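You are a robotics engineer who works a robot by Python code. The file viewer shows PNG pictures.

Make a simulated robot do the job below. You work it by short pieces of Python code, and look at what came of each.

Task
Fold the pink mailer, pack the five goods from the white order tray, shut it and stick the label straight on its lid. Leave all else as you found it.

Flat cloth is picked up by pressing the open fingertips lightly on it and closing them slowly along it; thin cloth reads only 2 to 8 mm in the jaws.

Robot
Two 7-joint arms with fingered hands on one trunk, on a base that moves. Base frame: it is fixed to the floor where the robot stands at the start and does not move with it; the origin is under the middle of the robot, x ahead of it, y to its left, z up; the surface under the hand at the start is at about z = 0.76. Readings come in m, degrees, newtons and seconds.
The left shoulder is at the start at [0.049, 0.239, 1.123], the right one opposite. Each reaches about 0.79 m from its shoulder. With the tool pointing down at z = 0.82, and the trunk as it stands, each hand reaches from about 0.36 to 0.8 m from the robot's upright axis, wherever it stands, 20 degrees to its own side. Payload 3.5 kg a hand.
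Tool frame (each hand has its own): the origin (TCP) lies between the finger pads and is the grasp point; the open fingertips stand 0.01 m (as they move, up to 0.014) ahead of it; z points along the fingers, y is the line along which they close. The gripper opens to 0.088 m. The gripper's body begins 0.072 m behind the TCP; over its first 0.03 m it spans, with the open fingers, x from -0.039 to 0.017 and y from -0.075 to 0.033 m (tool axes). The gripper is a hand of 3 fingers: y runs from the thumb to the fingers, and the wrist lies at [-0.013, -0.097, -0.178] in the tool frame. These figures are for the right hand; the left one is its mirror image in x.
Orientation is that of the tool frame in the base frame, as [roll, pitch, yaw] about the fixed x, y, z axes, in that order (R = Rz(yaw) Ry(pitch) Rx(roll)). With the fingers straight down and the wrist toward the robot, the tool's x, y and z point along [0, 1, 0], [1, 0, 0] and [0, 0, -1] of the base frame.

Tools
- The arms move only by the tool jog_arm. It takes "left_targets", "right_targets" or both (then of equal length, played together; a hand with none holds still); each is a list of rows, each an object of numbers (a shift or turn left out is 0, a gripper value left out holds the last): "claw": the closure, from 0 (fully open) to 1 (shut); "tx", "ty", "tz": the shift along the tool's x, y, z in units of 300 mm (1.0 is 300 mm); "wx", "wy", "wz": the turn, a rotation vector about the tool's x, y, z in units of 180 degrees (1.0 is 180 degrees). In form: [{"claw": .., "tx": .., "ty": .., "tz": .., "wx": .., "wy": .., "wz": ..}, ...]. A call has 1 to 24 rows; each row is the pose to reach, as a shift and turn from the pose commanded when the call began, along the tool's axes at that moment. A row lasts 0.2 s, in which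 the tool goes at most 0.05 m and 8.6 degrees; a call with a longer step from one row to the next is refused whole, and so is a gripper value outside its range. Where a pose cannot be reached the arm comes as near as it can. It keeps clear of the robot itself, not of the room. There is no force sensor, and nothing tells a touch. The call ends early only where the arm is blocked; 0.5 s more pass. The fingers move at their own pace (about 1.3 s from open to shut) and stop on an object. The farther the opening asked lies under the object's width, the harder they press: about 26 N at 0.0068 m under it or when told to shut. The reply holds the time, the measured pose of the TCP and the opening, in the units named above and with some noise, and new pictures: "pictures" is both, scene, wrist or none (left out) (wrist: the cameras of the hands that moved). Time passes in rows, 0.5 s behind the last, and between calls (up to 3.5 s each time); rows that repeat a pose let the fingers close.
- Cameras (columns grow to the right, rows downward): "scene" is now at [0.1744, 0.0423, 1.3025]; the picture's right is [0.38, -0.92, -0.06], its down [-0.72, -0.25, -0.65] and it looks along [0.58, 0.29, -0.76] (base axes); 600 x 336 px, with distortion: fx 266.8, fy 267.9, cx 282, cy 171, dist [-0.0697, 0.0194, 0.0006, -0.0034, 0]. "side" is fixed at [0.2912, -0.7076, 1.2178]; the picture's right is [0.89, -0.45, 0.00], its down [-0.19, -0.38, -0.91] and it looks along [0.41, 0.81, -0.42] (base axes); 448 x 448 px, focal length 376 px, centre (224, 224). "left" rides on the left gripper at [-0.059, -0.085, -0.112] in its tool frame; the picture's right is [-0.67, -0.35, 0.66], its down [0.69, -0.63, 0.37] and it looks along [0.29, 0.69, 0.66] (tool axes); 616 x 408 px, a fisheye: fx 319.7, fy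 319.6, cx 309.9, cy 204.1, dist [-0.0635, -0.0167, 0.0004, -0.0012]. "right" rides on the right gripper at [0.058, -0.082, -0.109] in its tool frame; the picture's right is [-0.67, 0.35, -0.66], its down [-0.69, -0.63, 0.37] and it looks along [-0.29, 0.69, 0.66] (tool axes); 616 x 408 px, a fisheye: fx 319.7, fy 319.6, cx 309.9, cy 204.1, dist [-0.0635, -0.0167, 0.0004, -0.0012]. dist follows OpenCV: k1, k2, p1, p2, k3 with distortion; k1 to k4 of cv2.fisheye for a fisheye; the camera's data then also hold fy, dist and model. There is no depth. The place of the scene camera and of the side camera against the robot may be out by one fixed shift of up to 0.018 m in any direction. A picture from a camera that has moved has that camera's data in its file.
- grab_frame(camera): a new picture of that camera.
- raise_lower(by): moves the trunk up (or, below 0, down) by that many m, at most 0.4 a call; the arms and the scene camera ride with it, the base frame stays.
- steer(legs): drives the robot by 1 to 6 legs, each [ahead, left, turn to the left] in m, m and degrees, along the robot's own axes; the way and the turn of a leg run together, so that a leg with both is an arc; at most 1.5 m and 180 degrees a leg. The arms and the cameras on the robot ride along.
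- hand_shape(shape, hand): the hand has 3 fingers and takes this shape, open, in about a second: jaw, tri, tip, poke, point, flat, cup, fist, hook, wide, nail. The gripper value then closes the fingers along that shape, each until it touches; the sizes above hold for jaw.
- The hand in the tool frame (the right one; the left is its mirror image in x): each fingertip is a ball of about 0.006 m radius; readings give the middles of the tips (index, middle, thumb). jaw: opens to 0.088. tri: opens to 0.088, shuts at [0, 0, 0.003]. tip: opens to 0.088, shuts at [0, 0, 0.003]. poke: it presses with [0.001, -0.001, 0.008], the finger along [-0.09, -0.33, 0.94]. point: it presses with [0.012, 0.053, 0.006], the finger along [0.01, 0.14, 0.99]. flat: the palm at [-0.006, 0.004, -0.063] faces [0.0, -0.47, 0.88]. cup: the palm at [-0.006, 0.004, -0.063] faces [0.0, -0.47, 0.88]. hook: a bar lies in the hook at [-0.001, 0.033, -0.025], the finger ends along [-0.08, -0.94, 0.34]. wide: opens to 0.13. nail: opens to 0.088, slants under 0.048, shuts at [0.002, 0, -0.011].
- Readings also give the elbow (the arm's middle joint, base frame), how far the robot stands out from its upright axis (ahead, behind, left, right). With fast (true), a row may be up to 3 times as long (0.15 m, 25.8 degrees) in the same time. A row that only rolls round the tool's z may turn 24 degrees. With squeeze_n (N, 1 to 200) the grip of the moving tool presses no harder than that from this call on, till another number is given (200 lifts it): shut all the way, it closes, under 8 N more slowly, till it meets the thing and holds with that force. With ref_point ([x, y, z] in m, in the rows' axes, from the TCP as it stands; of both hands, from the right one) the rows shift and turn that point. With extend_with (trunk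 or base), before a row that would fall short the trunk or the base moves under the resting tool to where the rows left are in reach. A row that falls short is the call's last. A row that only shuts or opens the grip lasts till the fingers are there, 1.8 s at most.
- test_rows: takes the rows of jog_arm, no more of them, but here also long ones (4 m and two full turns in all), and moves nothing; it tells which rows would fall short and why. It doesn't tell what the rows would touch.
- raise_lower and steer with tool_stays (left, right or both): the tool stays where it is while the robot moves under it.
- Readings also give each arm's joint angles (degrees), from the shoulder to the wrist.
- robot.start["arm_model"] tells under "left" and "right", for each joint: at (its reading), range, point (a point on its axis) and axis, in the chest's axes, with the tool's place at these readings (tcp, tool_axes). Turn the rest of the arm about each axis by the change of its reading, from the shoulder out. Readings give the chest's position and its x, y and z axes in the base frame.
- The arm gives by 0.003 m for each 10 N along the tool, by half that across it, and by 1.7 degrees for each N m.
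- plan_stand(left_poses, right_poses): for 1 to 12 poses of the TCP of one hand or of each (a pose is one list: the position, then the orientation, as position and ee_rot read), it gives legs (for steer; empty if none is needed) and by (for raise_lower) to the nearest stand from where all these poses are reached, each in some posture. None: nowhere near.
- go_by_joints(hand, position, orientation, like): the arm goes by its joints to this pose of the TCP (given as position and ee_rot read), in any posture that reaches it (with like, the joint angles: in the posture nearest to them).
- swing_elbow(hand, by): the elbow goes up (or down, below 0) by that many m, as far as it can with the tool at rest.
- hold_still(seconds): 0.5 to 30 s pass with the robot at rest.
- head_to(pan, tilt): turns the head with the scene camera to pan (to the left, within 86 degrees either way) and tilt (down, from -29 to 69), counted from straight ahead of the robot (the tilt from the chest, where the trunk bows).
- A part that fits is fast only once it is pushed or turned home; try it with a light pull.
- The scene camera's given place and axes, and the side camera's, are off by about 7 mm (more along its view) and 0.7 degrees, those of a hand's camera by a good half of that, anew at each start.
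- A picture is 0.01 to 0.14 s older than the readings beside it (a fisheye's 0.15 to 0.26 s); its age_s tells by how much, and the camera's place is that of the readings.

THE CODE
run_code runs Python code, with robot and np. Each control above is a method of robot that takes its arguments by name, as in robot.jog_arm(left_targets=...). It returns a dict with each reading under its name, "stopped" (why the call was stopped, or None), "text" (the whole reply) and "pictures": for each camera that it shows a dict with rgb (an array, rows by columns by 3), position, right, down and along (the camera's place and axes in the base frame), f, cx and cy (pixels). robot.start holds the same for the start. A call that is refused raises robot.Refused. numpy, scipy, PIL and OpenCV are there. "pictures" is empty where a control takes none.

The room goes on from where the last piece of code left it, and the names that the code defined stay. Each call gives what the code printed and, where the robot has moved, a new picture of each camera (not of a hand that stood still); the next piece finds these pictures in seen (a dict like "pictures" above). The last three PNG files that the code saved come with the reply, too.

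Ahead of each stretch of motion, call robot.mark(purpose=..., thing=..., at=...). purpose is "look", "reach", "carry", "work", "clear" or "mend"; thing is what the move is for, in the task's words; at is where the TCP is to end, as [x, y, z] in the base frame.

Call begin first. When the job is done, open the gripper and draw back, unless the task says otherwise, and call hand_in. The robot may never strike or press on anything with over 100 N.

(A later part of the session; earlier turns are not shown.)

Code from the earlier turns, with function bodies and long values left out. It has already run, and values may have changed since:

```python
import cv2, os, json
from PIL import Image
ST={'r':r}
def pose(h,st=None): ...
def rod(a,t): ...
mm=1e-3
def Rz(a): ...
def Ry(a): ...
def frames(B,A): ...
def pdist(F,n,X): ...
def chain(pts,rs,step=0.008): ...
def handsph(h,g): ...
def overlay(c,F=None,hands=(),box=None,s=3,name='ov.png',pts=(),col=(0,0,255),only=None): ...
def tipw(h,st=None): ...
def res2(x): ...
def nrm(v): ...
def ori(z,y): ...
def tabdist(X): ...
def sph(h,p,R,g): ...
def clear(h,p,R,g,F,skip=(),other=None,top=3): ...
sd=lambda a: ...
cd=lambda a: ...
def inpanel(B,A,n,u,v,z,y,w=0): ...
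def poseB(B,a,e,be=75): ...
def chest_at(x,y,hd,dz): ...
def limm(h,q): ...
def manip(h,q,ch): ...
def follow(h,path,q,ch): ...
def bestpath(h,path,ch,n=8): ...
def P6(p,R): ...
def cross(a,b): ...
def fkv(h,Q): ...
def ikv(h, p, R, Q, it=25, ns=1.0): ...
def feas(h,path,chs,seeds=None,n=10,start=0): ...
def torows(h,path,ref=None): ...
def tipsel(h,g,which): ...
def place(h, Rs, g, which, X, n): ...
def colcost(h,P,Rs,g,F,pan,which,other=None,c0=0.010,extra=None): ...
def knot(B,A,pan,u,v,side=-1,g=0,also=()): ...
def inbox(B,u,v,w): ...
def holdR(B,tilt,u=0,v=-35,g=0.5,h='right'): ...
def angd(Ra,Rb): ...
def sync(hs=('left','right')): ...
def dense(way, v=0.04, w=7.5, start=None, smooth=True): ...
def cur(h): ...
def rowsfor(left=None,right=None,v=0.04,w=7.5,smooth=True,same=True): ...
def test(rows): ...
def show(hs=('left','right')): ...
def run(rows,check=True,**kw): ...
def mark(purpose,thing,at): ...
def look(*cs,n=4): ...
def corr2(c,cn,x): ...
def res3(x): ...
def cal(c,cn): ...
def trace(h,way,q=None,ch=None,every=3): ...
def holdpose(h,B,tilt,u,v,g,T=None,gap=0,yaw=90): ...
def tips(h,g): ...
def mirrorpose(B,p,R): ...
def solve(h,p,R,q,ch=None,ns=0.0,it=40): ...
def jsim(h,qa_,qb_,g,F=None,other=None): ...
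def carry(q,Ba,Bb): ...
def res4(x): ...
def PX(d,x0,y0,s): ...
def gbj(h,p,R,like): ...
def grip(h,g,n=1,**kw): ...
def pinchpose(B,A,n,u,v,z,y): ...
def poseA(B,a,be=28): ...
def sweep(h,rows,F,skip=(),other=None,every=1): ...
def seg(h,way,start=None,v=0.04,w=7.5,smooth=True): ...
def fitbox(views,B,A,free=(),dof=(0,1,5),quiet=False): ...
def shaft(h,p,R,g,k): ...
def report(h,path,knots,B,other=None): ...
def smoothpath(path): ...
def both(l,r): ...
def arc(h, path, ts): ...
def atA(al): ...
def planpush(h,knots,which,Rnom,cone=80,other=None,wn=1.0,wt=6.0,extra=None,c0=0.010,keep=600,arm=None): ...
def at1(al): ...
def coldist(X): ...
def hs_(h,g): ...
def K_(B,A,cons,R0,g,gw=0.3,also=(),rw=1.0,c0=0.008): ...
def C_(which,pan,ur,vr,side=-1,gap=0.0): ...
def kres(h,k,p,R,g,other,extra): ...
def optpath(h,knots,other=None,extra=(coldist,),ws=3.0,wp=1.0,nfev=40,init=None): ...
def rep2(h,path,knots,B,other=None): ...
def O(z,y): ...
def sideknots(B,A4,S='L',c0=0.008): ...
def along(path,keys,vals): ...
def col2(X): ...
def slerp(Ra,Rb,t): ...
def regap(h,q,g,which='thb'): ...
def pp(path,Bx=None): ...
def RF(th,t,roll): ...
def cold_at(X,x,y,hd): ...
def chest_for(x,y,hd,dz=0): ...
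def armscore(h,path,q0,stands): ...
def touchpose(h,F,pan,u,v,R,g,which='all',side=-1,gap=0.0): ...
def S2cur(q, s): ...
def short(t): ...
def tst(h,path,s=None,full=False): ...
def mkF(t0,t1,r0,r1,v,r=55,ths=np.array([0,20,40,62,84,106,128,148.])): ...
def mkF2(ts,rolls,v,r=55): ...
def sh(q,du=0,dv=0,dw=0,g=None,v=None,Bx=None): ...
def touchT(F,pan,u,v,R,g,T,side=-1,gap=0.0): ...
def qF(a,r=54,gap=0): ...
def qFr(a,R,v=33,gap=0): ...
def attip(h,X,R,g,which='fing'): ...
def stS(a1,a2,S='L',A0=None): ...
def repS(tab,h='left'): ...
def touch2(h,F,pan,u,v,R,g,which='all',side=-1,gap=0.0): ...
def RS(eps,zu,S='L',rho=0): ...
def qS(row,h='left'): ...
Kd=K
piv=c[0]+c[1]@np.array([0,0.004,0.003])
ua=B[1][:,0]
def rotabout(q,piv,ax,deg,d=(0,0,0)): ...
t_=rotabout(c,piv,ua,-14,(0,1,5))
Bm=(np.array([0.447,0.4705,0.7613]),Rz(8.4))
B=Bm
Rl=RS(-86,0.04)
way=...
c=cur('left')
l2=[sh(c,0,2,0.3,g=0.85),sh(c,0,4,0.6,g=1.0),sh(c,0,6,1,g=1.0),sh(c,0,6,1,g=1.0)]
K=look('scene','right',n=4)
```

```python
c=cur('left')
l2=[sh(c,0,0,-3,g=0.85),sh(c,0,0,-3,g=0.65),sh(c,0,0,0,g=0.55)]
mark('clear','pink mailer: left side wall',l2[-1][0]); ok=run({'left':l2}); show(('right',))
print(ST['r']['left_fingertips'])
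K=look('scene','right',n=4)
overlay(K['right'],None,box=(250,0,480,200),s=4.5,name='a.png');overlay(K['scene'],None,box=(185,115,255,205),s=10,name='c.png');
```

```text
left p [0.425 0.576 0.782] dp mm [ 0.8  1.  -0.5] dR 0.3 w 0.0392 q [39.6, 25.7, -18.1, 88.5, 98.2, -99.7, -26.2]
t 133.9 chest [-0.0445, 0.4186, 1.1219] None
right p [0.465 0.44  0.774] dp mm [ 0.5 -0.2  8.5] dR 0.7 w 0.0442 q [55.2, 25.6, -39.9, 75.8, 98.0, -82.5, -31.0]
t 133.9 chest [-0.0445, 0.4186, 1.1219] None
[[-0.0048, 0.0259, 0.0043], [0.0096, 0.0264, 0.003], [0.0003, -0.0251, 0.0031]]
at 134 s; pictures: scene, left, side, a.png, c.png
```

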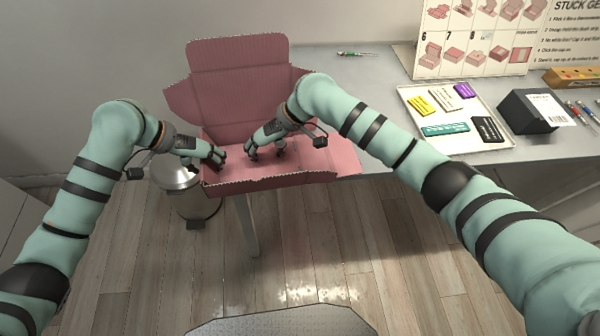

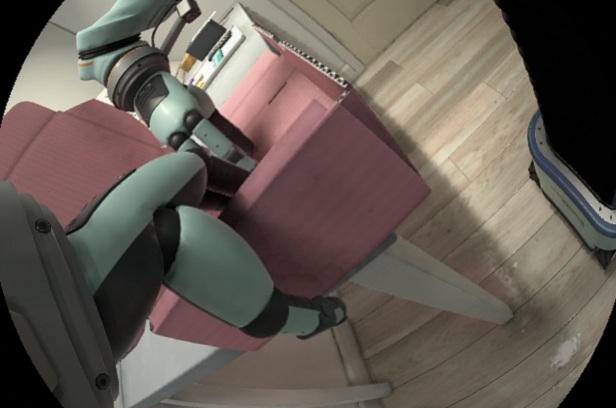

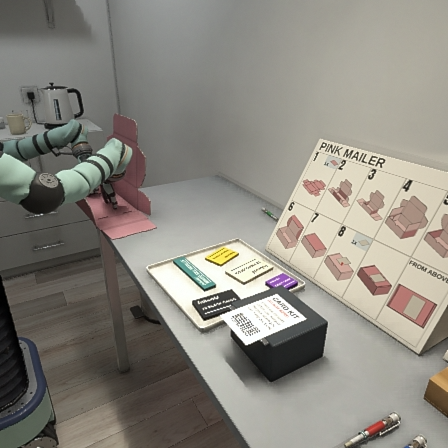

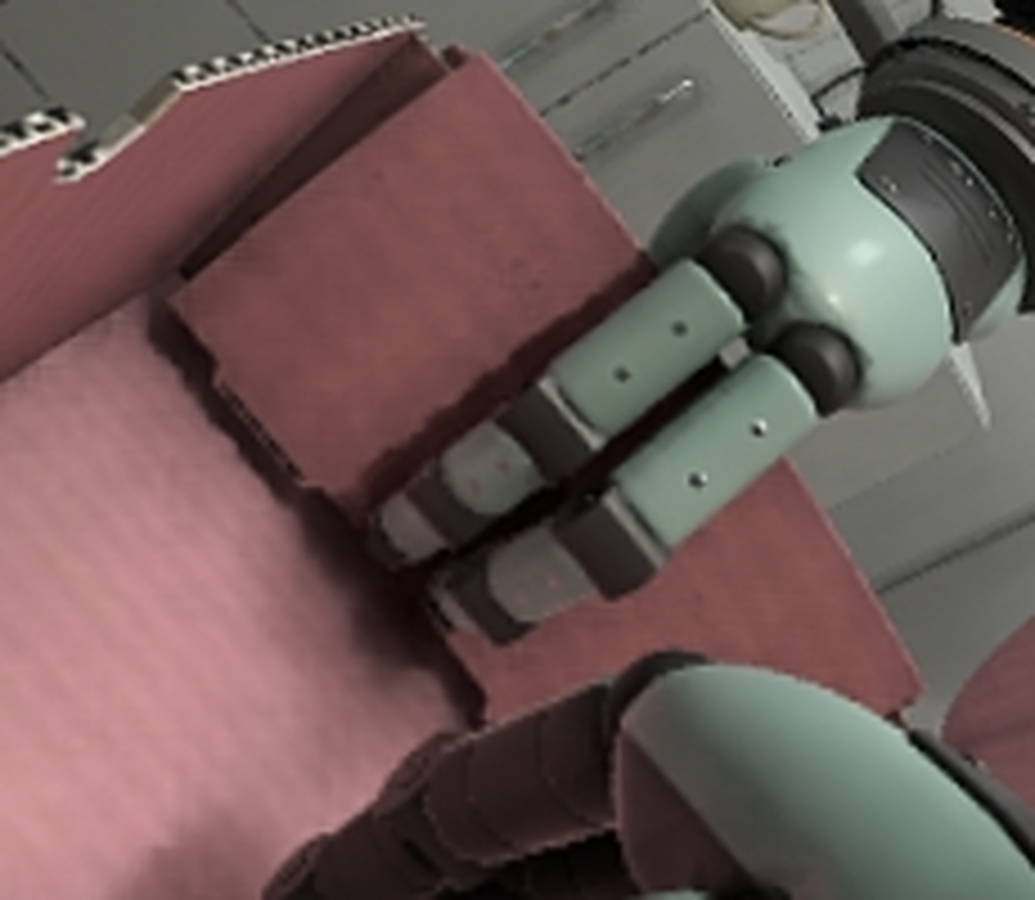

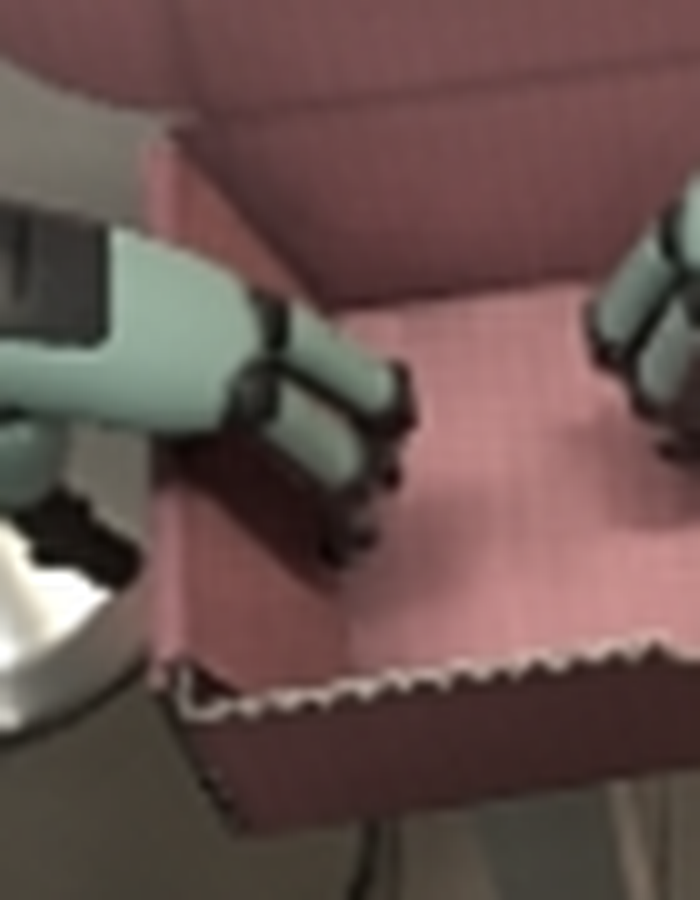

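```python
K=look('right','left',n=16)
def zoom(c,box,s,name,gam=1.0):
    im=np.asarray(c['rgb']).astype(np.float32)[box[1]:box[3],box[0]:box[2]]
    im=cv2.resize(im,None,fx=s,fy=s,interpolation=cv2.INTER_CUBIC); im=255*(np.clip(im,0,255)/255)**gam
    Image.fromarray(im.astype(np.uint8)).save(name)
zoom(K['right'],(275,52,345,125),13,'a.png',0.6)
zoom(Kd['right'],(275,52,345,125),13,'b.png',0.6)
zoom(K['left'],(280,60,380,150),10,'c.png',0.7)
print(np.round((K['right']['position']-B[0])@B[1]*1000))
```

```text
[ -54. -125.  127.]
at 134 s; pictures: a.png, b.png, c.png
```

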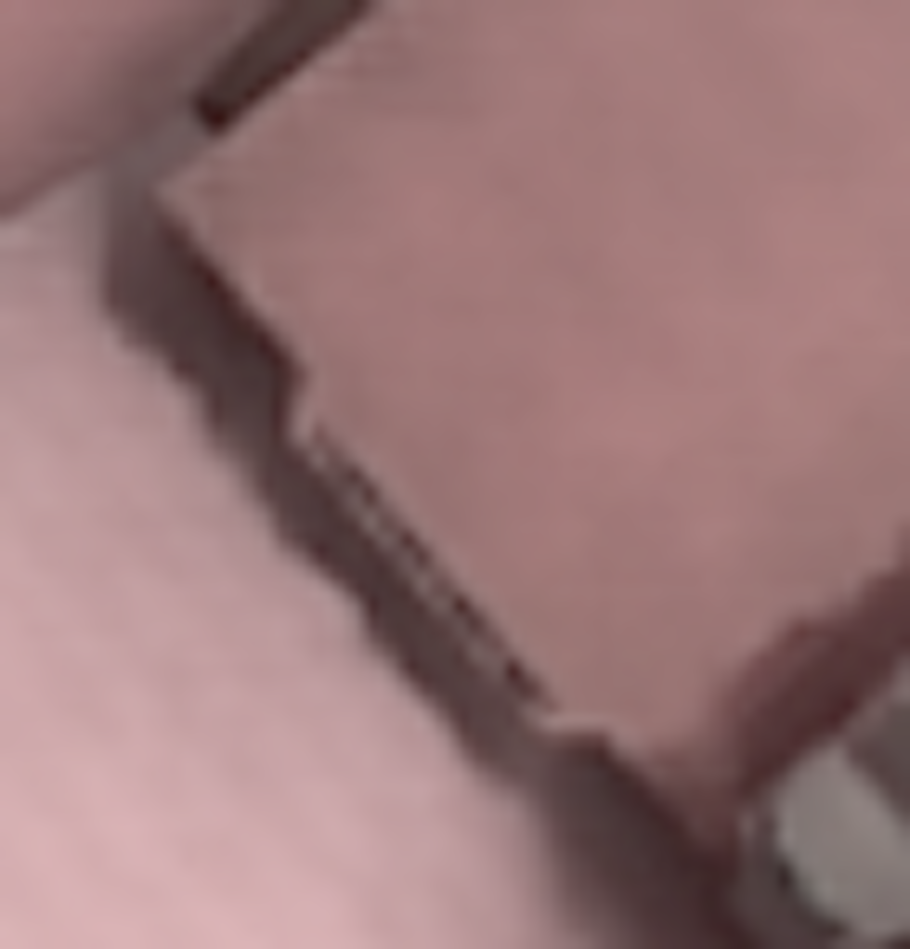

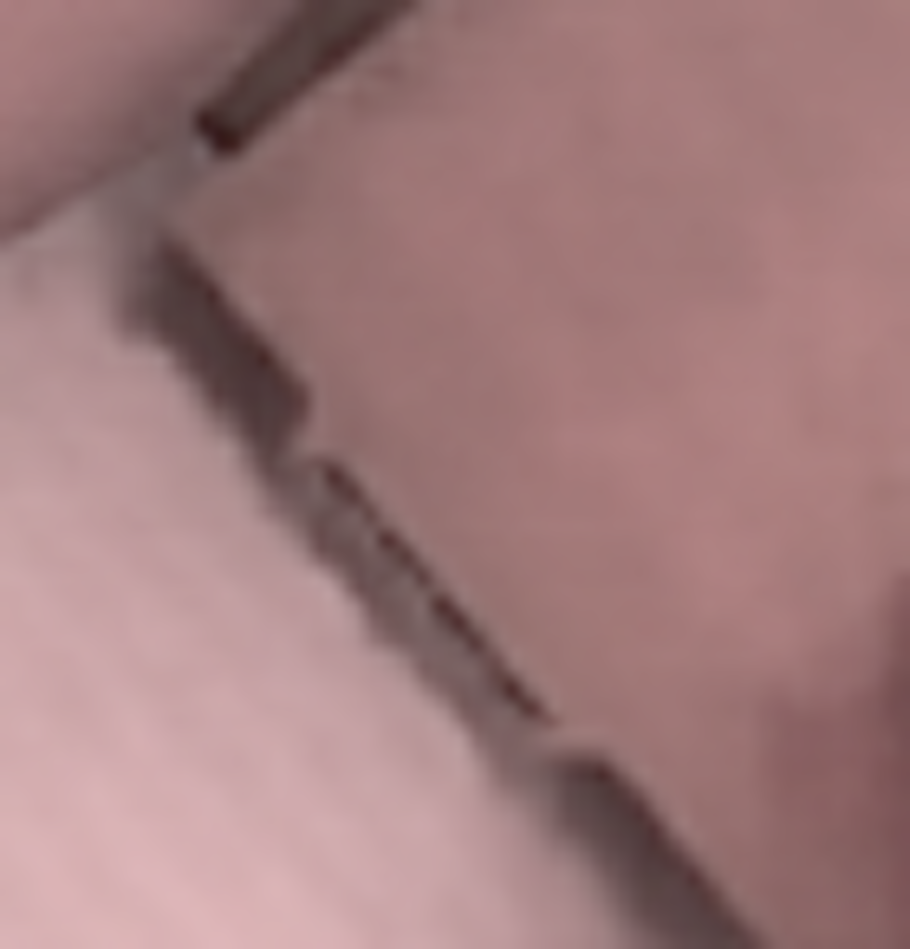

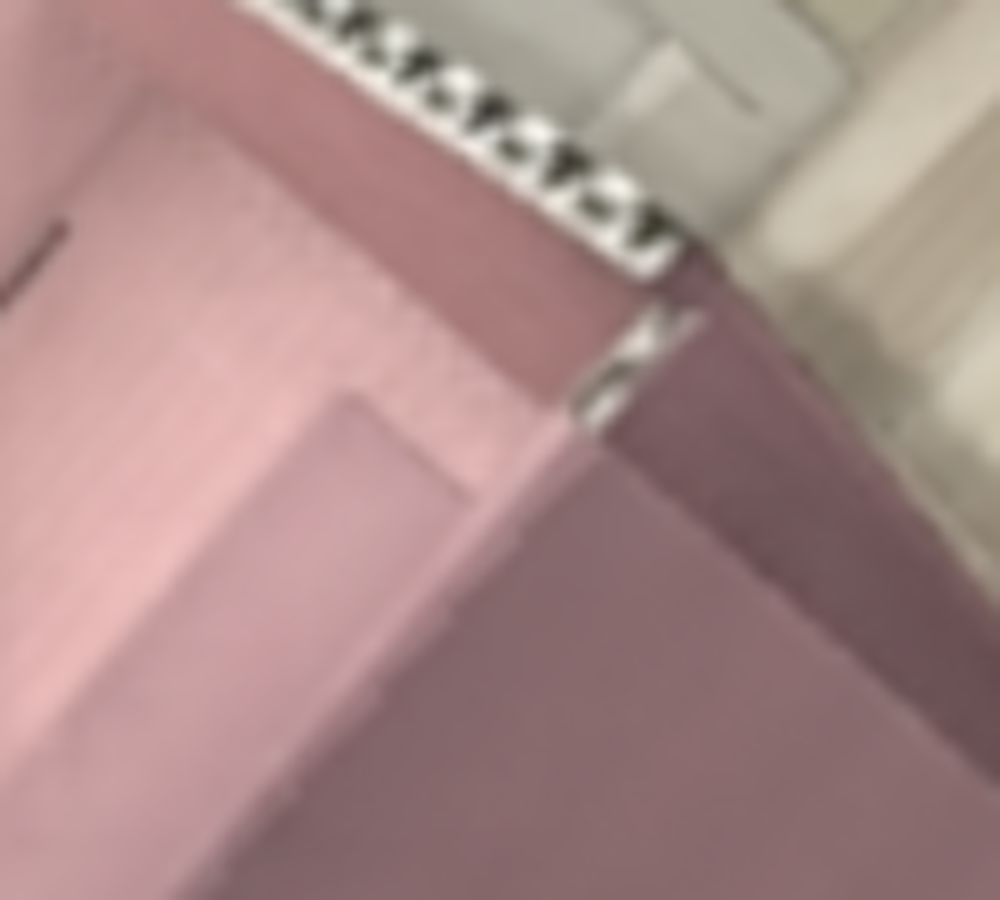

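```python
c=cur('left'); pp([c])
l2=[sh(c,0,-2,0,g=0.75),sh(c,0,-2,0,g=0.9),sh(c,0,-1,0,g=1.0),sh(c,0,0,0,g=1.0)]
mark('mend','pink mailer: press left tabs into slots',l2[-1][0]); ok=run({'left':l2}); show(('right',))
print(ST['r']['left_fingertips'])
K1=look('right',n=8); zoom(K1['right'],(275,52,345,125),13,'a.png',0.6)
if ST['r']['left_gripper_width']<0.014:
    c=cur('left'); piv=c[0]+c[1]@np.array([0,0.002,0.003])
    l2=[rotabout(c,piv,B[1][:,0],4*s,(0,0,-9*s)) for s in (0.33,0.66,1)]
    ok=run({'left':l2}); show(('right',)); print(ST['r']['left_fingertips'])
    K2=look('right',n=8); zoom(K2['right'],(275,52,345,125),13,'b.png',0.6); zoom(K2['right'],(250,0,480,200),4.5,'c.png',0.8)
```

```text
[ -7. 107.  21.] z [ 0.04 -0.07 -1.  ] y [-0.   -1.    0.07] g 0.55
left p [0.424 0.577 0.783] dp mm [-0.8  1.7  0.5] dR 0.3 w 0.011 q [39.5, 25.9, -18.0, 88.6, 98.3, -99.7, -26.2]
t 135.8 chest [-0.0448, 0.419, 1.1219] None
right p [0.465 0.44  0.774] dp mm [ 0.5 -0.1  8.8] dR 0.5 w 0.0438 q [55.1, 25.6, -39.8, 75.8, 98.1, -82.4, -31.2]
t 135.8 chest [-0.0448, 0.419, 1.1219] None
[[-0.003, 0.0087, 0.0013], [0.0084, 0.0093, 0.0012], [0.0003, -0.0063, -0.0007]]
left p [0.424 0.578 0.78 ] dp mm [-0.6  2.6  6.7] dR 0.5 w 0.0114 q [40.8, 26.1, -20.1, 88.5, 96.3, -100.7, -23.7]
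t 136.8 chest [-0.0455, 0.4176, 1.123] None
right p [0.465 0.44  0.774] dp mm [-0.  -0.3  8.8] dR 0.7 w 0.0438 q [55.1, 25.5, -39.7, 75.4, 98.1, -82.3, -31.5]
t 136.8 chest [-0.0455, 0.4176, 1.123] None
[[-0.003, 0.0087, 0.0013], [0.0089, 0.0096, 0.001], [0.0003, -0.0063, -0.0007]]
at 137 s; pictures: scene, left, side, a.png, b.png, c.png
```

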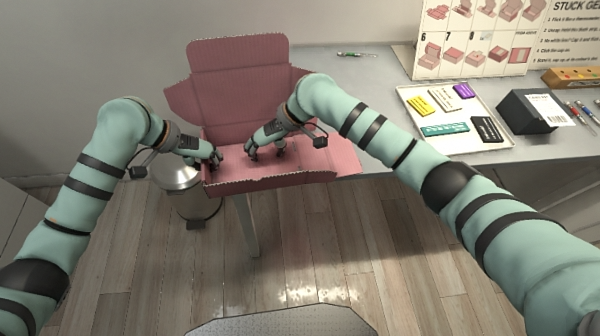

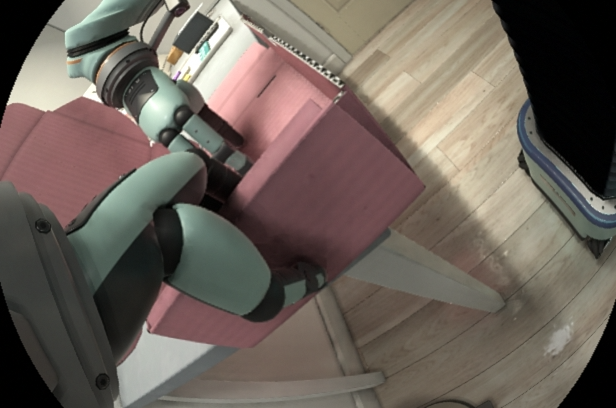

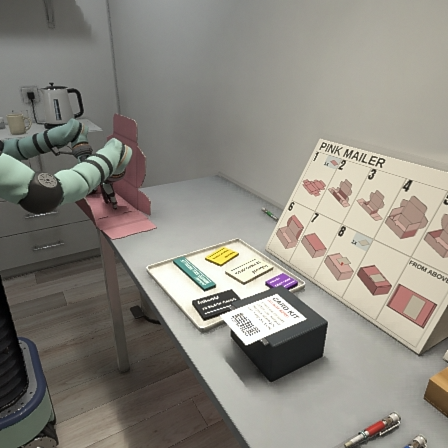

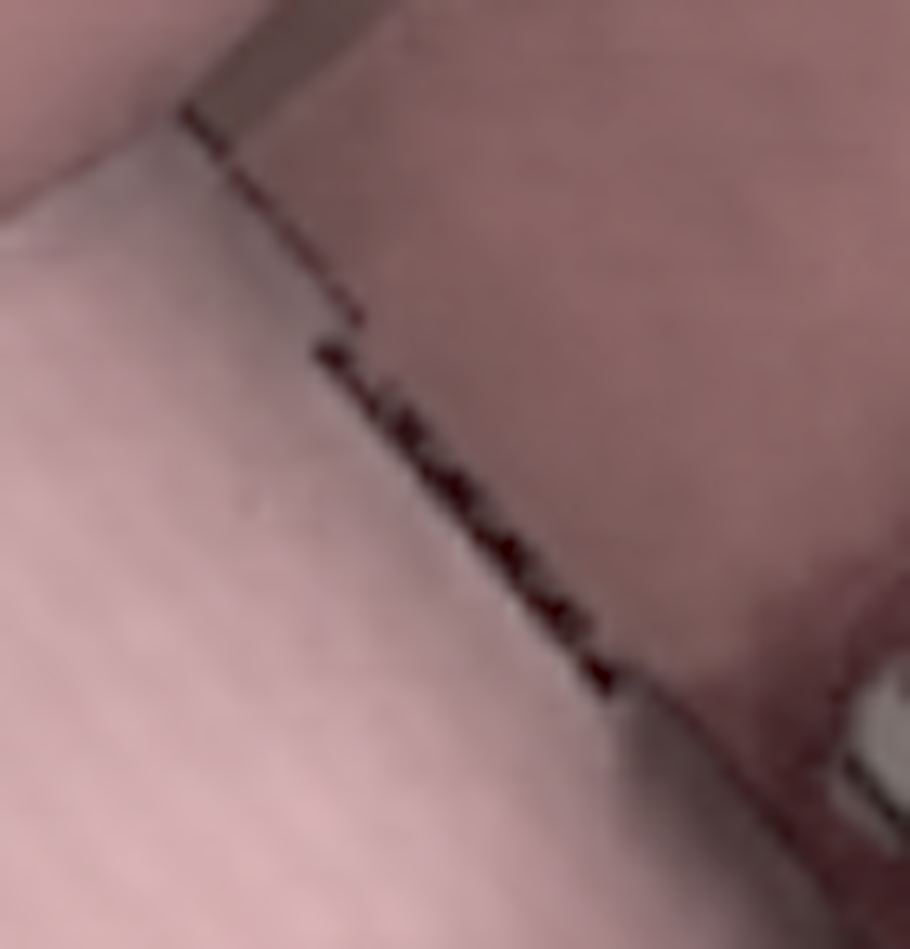

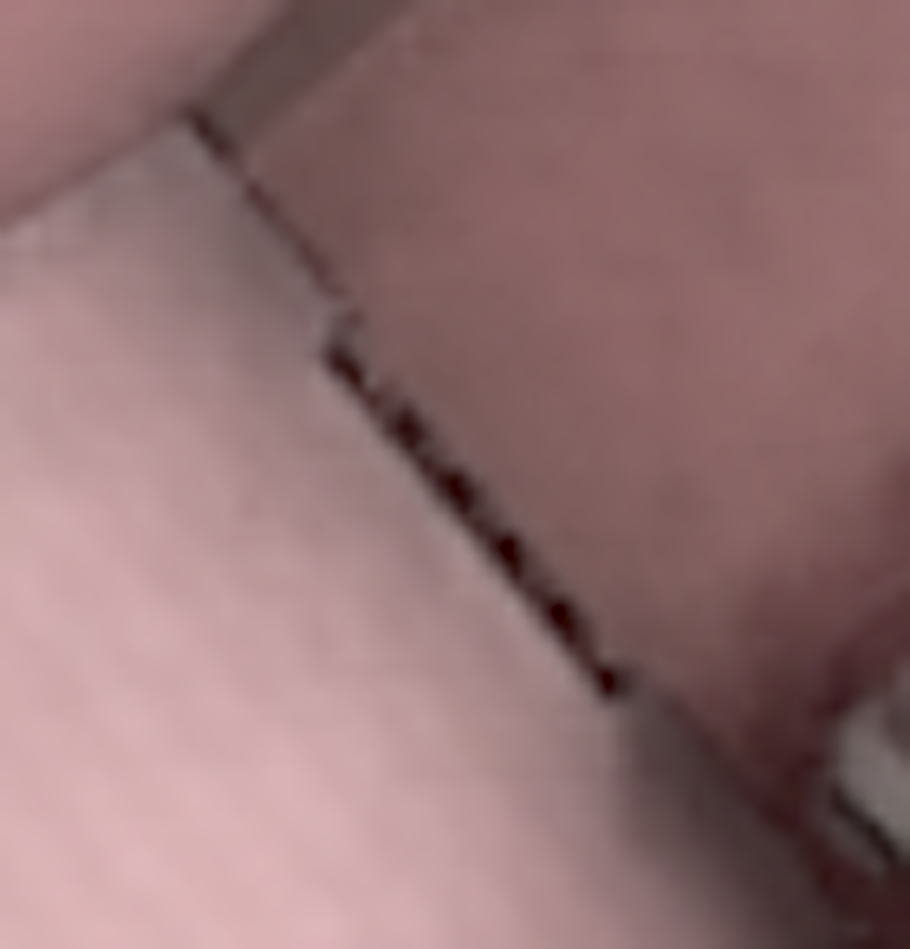

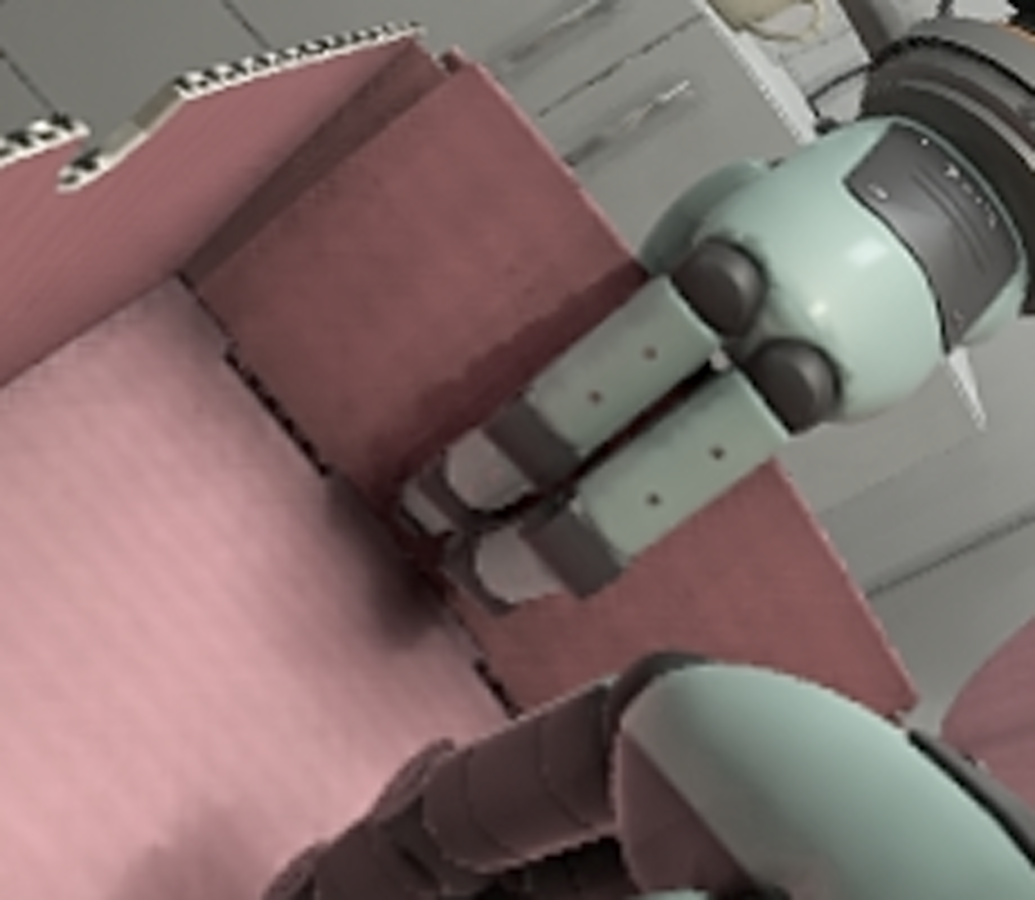

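```python
c=cur('left'); pp([c,(*pose('left'),1)])
Rt=RS(-74,0.03)
way=[(inbox(B,-7,107.5,17),slerp(c[1],Rt,0.15),1.0,0.003),(inbox(B,-7,107.5,17),slerp(c[1],Rt,0.6),1.0,0.003),(inbox(B,-7,108,14),Rt,1.0,0.003),(inbox(B,-7,108,10),Rt,1.0,0.003)]
l2=seg('left',way); print(len(l2), clear('left',*l2[-1],frames(B,stS(90,180)),top=8))
mark('mend','pink mailer: press left tabs into slots',l2[-1][0]); ok=run({'left':l2},squeeze_n=6); show(('right',))
print(ST['r']['left_fingertips'])
K2=look('right','left',n=8); zoom(K2['right'],(275,52,345,125),13,'b.png',0.6); zoom(K2['right'],(250,0,480,200),4.5,'c.png',0.8); zoom(K2['left'],(100,40,460,370),2.8,'a.png',0.7)
```

```text
[ -7. 107.  12.] z [ 0.04  0.   -1.  ] y [-0. -1. -0.] g 1.00
[ -7. 109.  19.] z [ 0.05 -0.01 -1.  ] y [ 0.   -1.    0.01] g 1.00
8 [(-5.3, 'iL', 'mid'), (-5.2, 'iL', 'idx'), (-3.1, 'sL', 'idx'), (-2.4, 'oL', 'thb'), (-1.4, 'sL', 'palm'), (-1.2, 'oL', 'palm'), (-0.5, 'iL', 'palm'), (-0.5, 'sL', 'mid')]
left p [0.426 0.578 0.776] dp mm [1.4 1.8 4.9] dR 0.5 w 0.0116 q [36.1, 24.2, -12.6, 84.0, 105.4, -95.6, -37.4]
t 138.7 chest [-0.0448, 0.4186, 1.1226] None
right p [0.465 0.44  0.774] dp mm [ 0.3 -0.5  8.7] dR 0.7 w 0.0442 q [55.1, 25.5, -39.8, 75.5, 98.0, -82.3, -31.3]
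t 138.7 chest [-0.0448, 0.4186, 1.1226] None
[[-0.0048, 0.011, 0.0031], [0.0084, 0.01, 0.0027], [0.0002, -0.0091, 0.0012]]
at 139 s; pictures: scene, left, side, b.png, c.png, a.png
```

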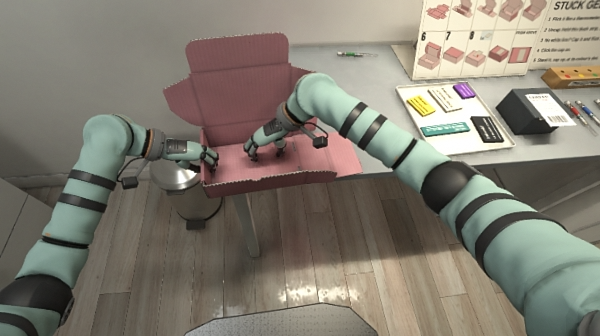

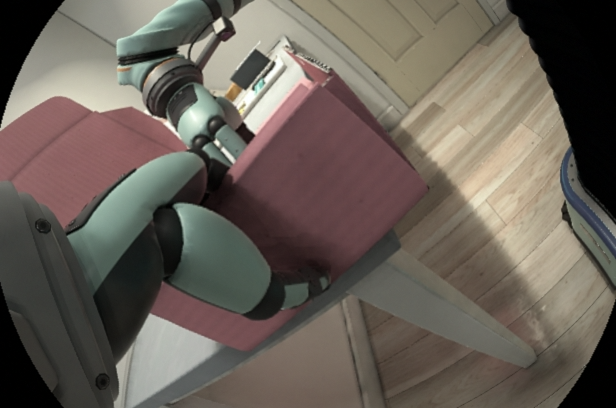

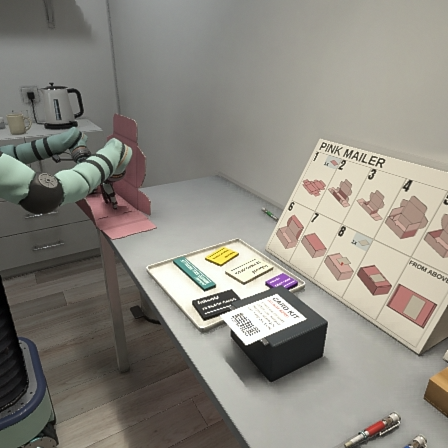

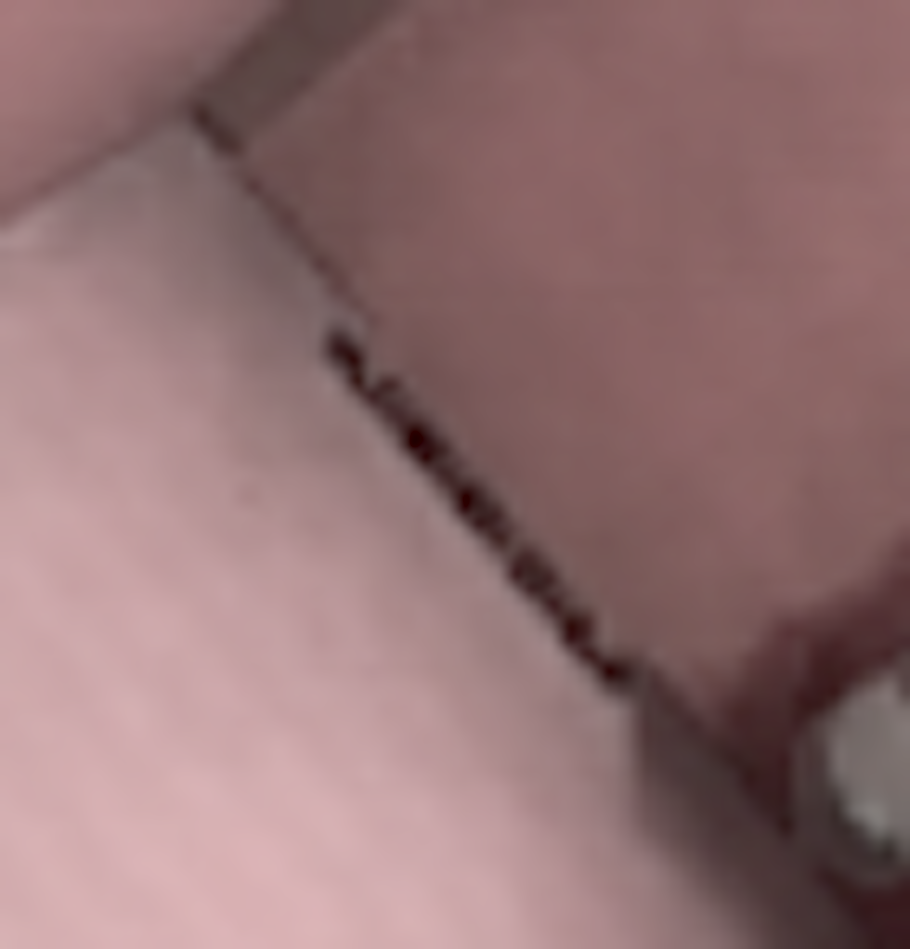

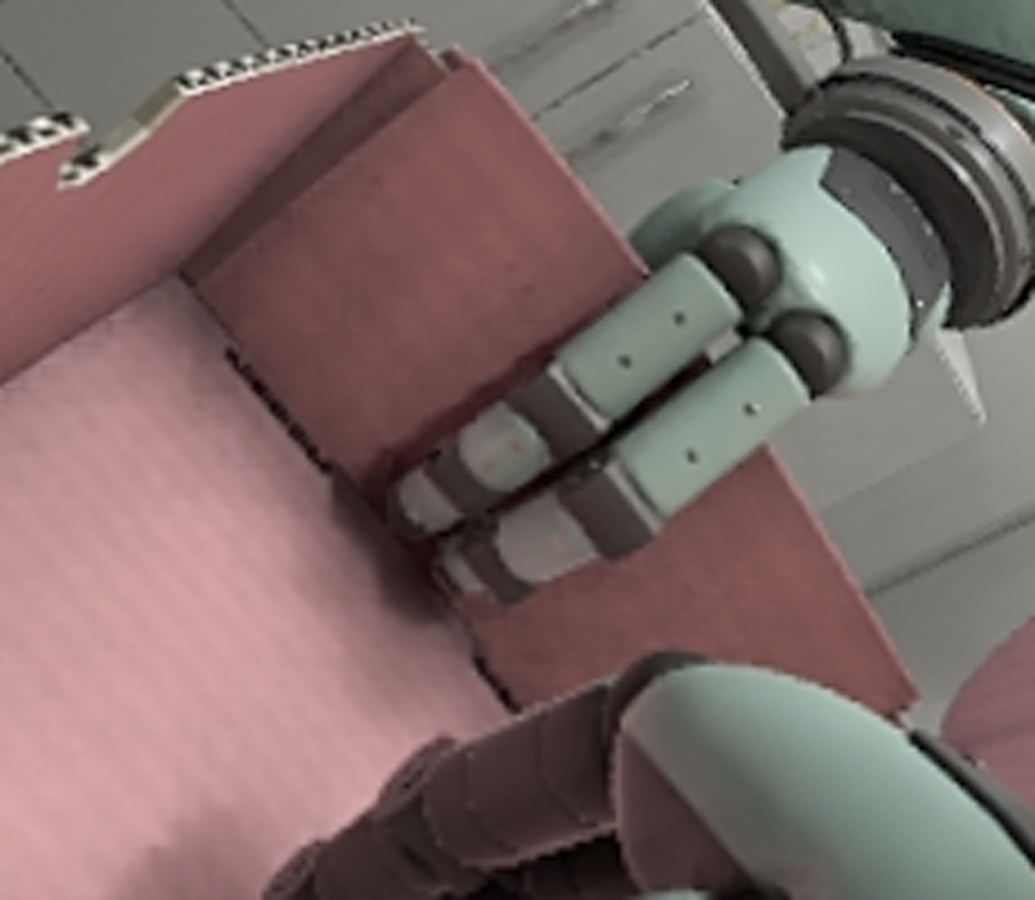

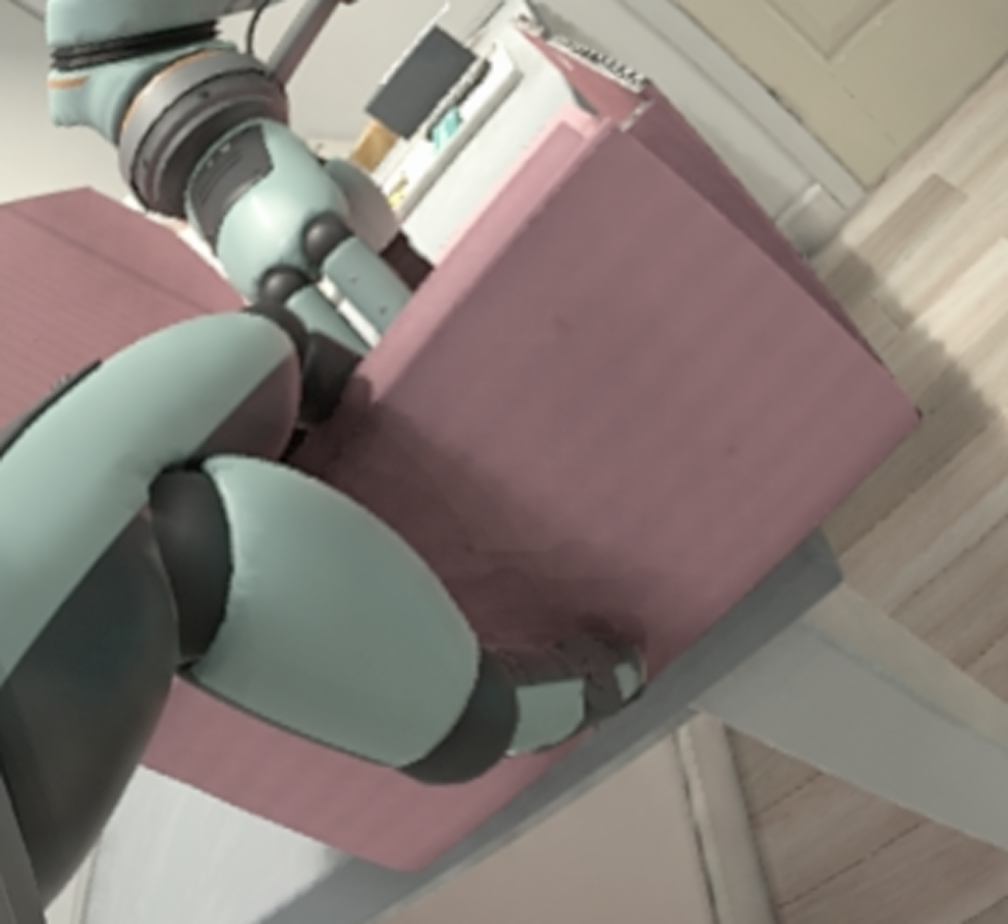

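```python
c=cur('left')
l2=[sh(c,0,0,-1,g=0.9),sh(c,0,-1,-2,g=0.8),sh(c,0,-2,-2,g=0.75)]
mark('work','pink mailer: test left tabs',l2[-1][0]); ok=run({'left':l2}); show(('right',))
print(ST['r']['left_fingertips'])
K2=look('right',n=8); zoom(K2['right'],(275,52,345,125),13,'b.png',0.6); zoom(K2['right'],(250,0,480,200),4.5,'c.png',0.8)
```

```text
left p [0.425 0.575 0.771] dp mm [0.3 0.7 2.2] dR 0.5 w 0.0182 q [35.8, 23.8, -12.7, 83.5, 104.9, -95.2, -38.1]
t 139.8 chest [-0.0449, 0.4179, 1.1213] None
right p [0.464 0.439 0.773] dp mm [-0.2 -1.3  7.6] dR 0.5 w 0.0438 q [55.0, 25.6, -39.6, 75.7, 98.3, -82.3, -31.4]
t 139.8 chest [-0.0449, 0.4179, 1.1213] None
[[-0.0047, 0.0157, 0.0031], [0.0083, 0.0148, 0.0035], [0.0009, -0.0126, 0.0024]]
at 140 s; pictures: scene, left, side, b.png, c.png
```

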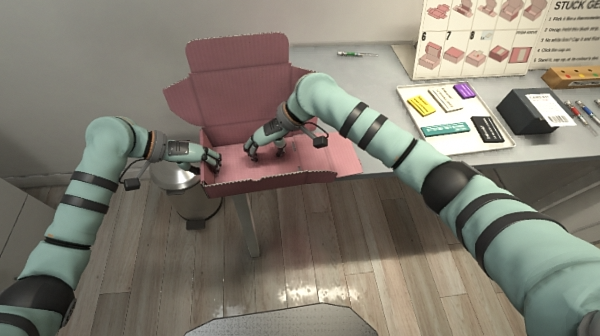

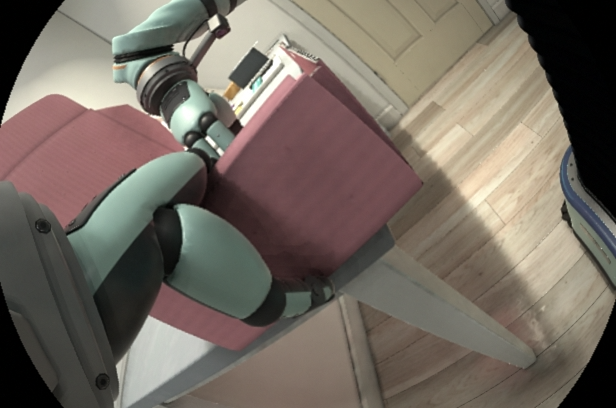

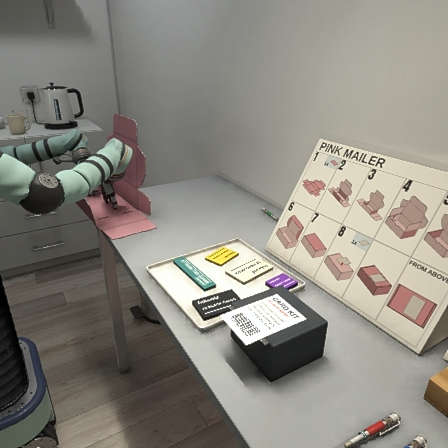

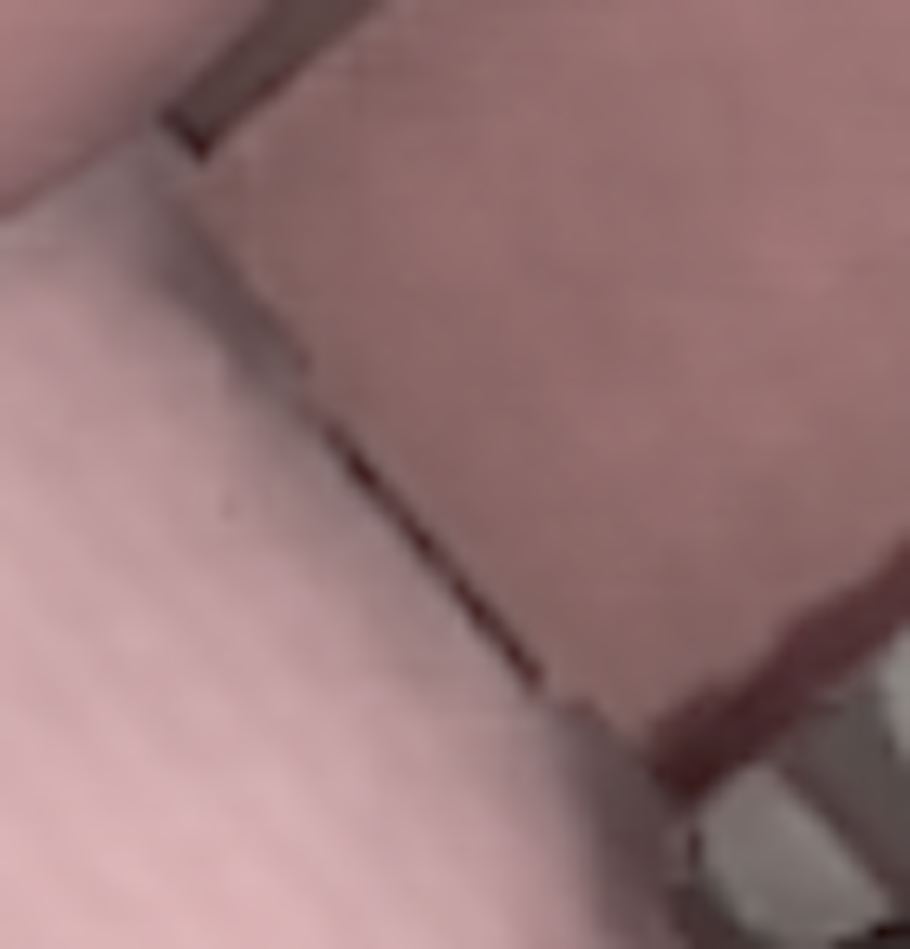

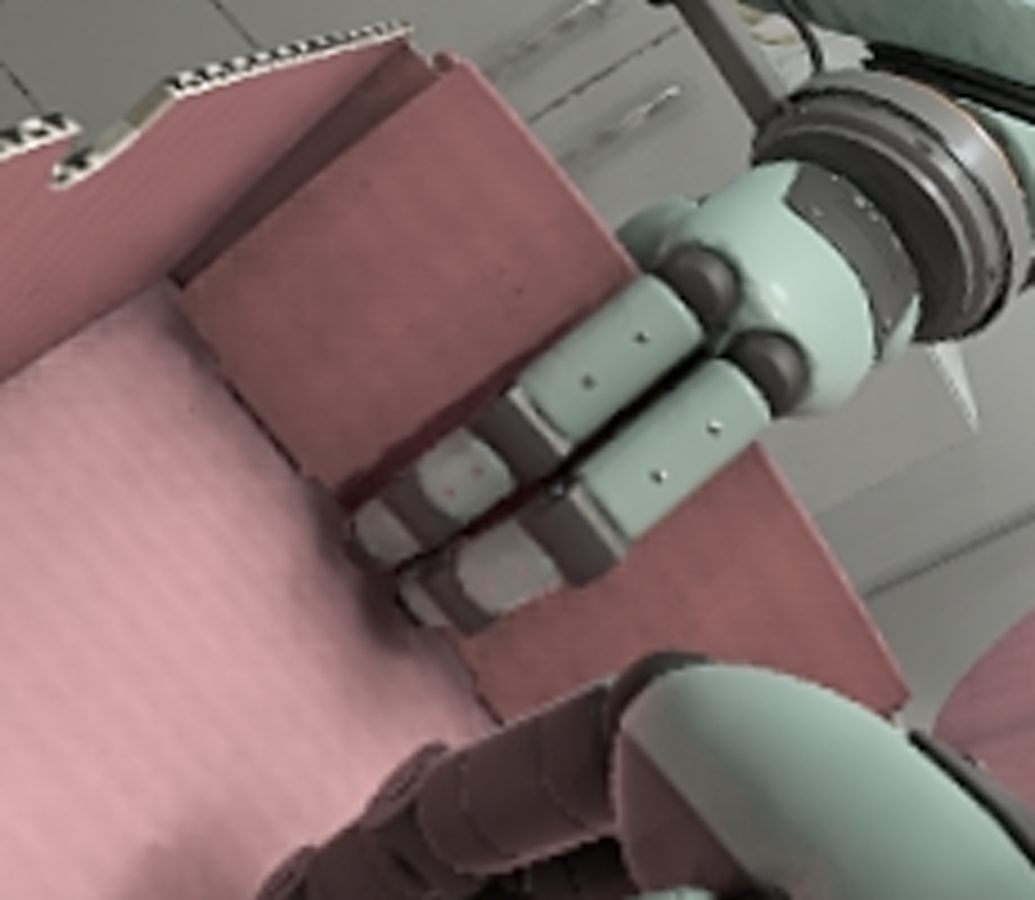

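```python
c=cur('left'); pp([c])
Rt=RS(-72,0.03)
way=[(inbox(B,-7,108,10),slerp(c[1],Rt,0.5),1.0,0.002),(inbox(B,-7,108,10),Rt,1.0,0.002)]
l2=[(inbox(B,-7,107,9),slerp(c[1],Rt,0.5),0.9),(inbox(B,-7,108,10),Rt,1.0),(inbox(B,-7,108,10),Rt,1.0),(inbox(B,-7,108,7),Rt,1.0),(inbox(B,-7,108,4),Rt,1.0)]
mark('mend','pink mailer: press left tabs into slots',l2[-1][0]); ok=run({'left':l2},squeeze_n=10); show(('right',))
print(ST['r']['left_fingertips'])
K2=look('right','left',n=8); zoom(K2['right'],(275,52,345,125),13,'b.png',0.6); zoom(K2['right'],(250,0,480,200),4.5,'c.png',0.8); zoom(K2['left'],(160,110,280,230),8,'a.png',0.5)
```

```text
[ -7. 106.   8.] z [ 0.03 -0.28 -0.96] y [ 0.   -0.96  0.28] g 0.75
left p [0.425 0.575 0.771] dp mm [ 0.4 -1.1  5.7] dR 1.5 w 0.0171 q [35.4, 23.6, -12.1, 83.1, 105.5, -94.6, -39.4]
t 141.4 chest [-0.0447, 0.4176, 1.1234] None
right p [0.465 0.439 0.773] dp mm [ 0.1 -1.5  7.6] dR 0.4 w 0.0427 q [55.0, 25.5, -39.7, 75.6, 98.2, -82.3, -31.5]
t 141.4 chest [-0.0447, 0.4176, 1.1234] None
[[-0.0054, 0.0129, 0.0022], [0.0094, 0.0134, 0.0021], [0.0004, -0.0109, 0.0022]]
at 141 s; pictures: scene, left, side, b.png, c.png, a.png
```

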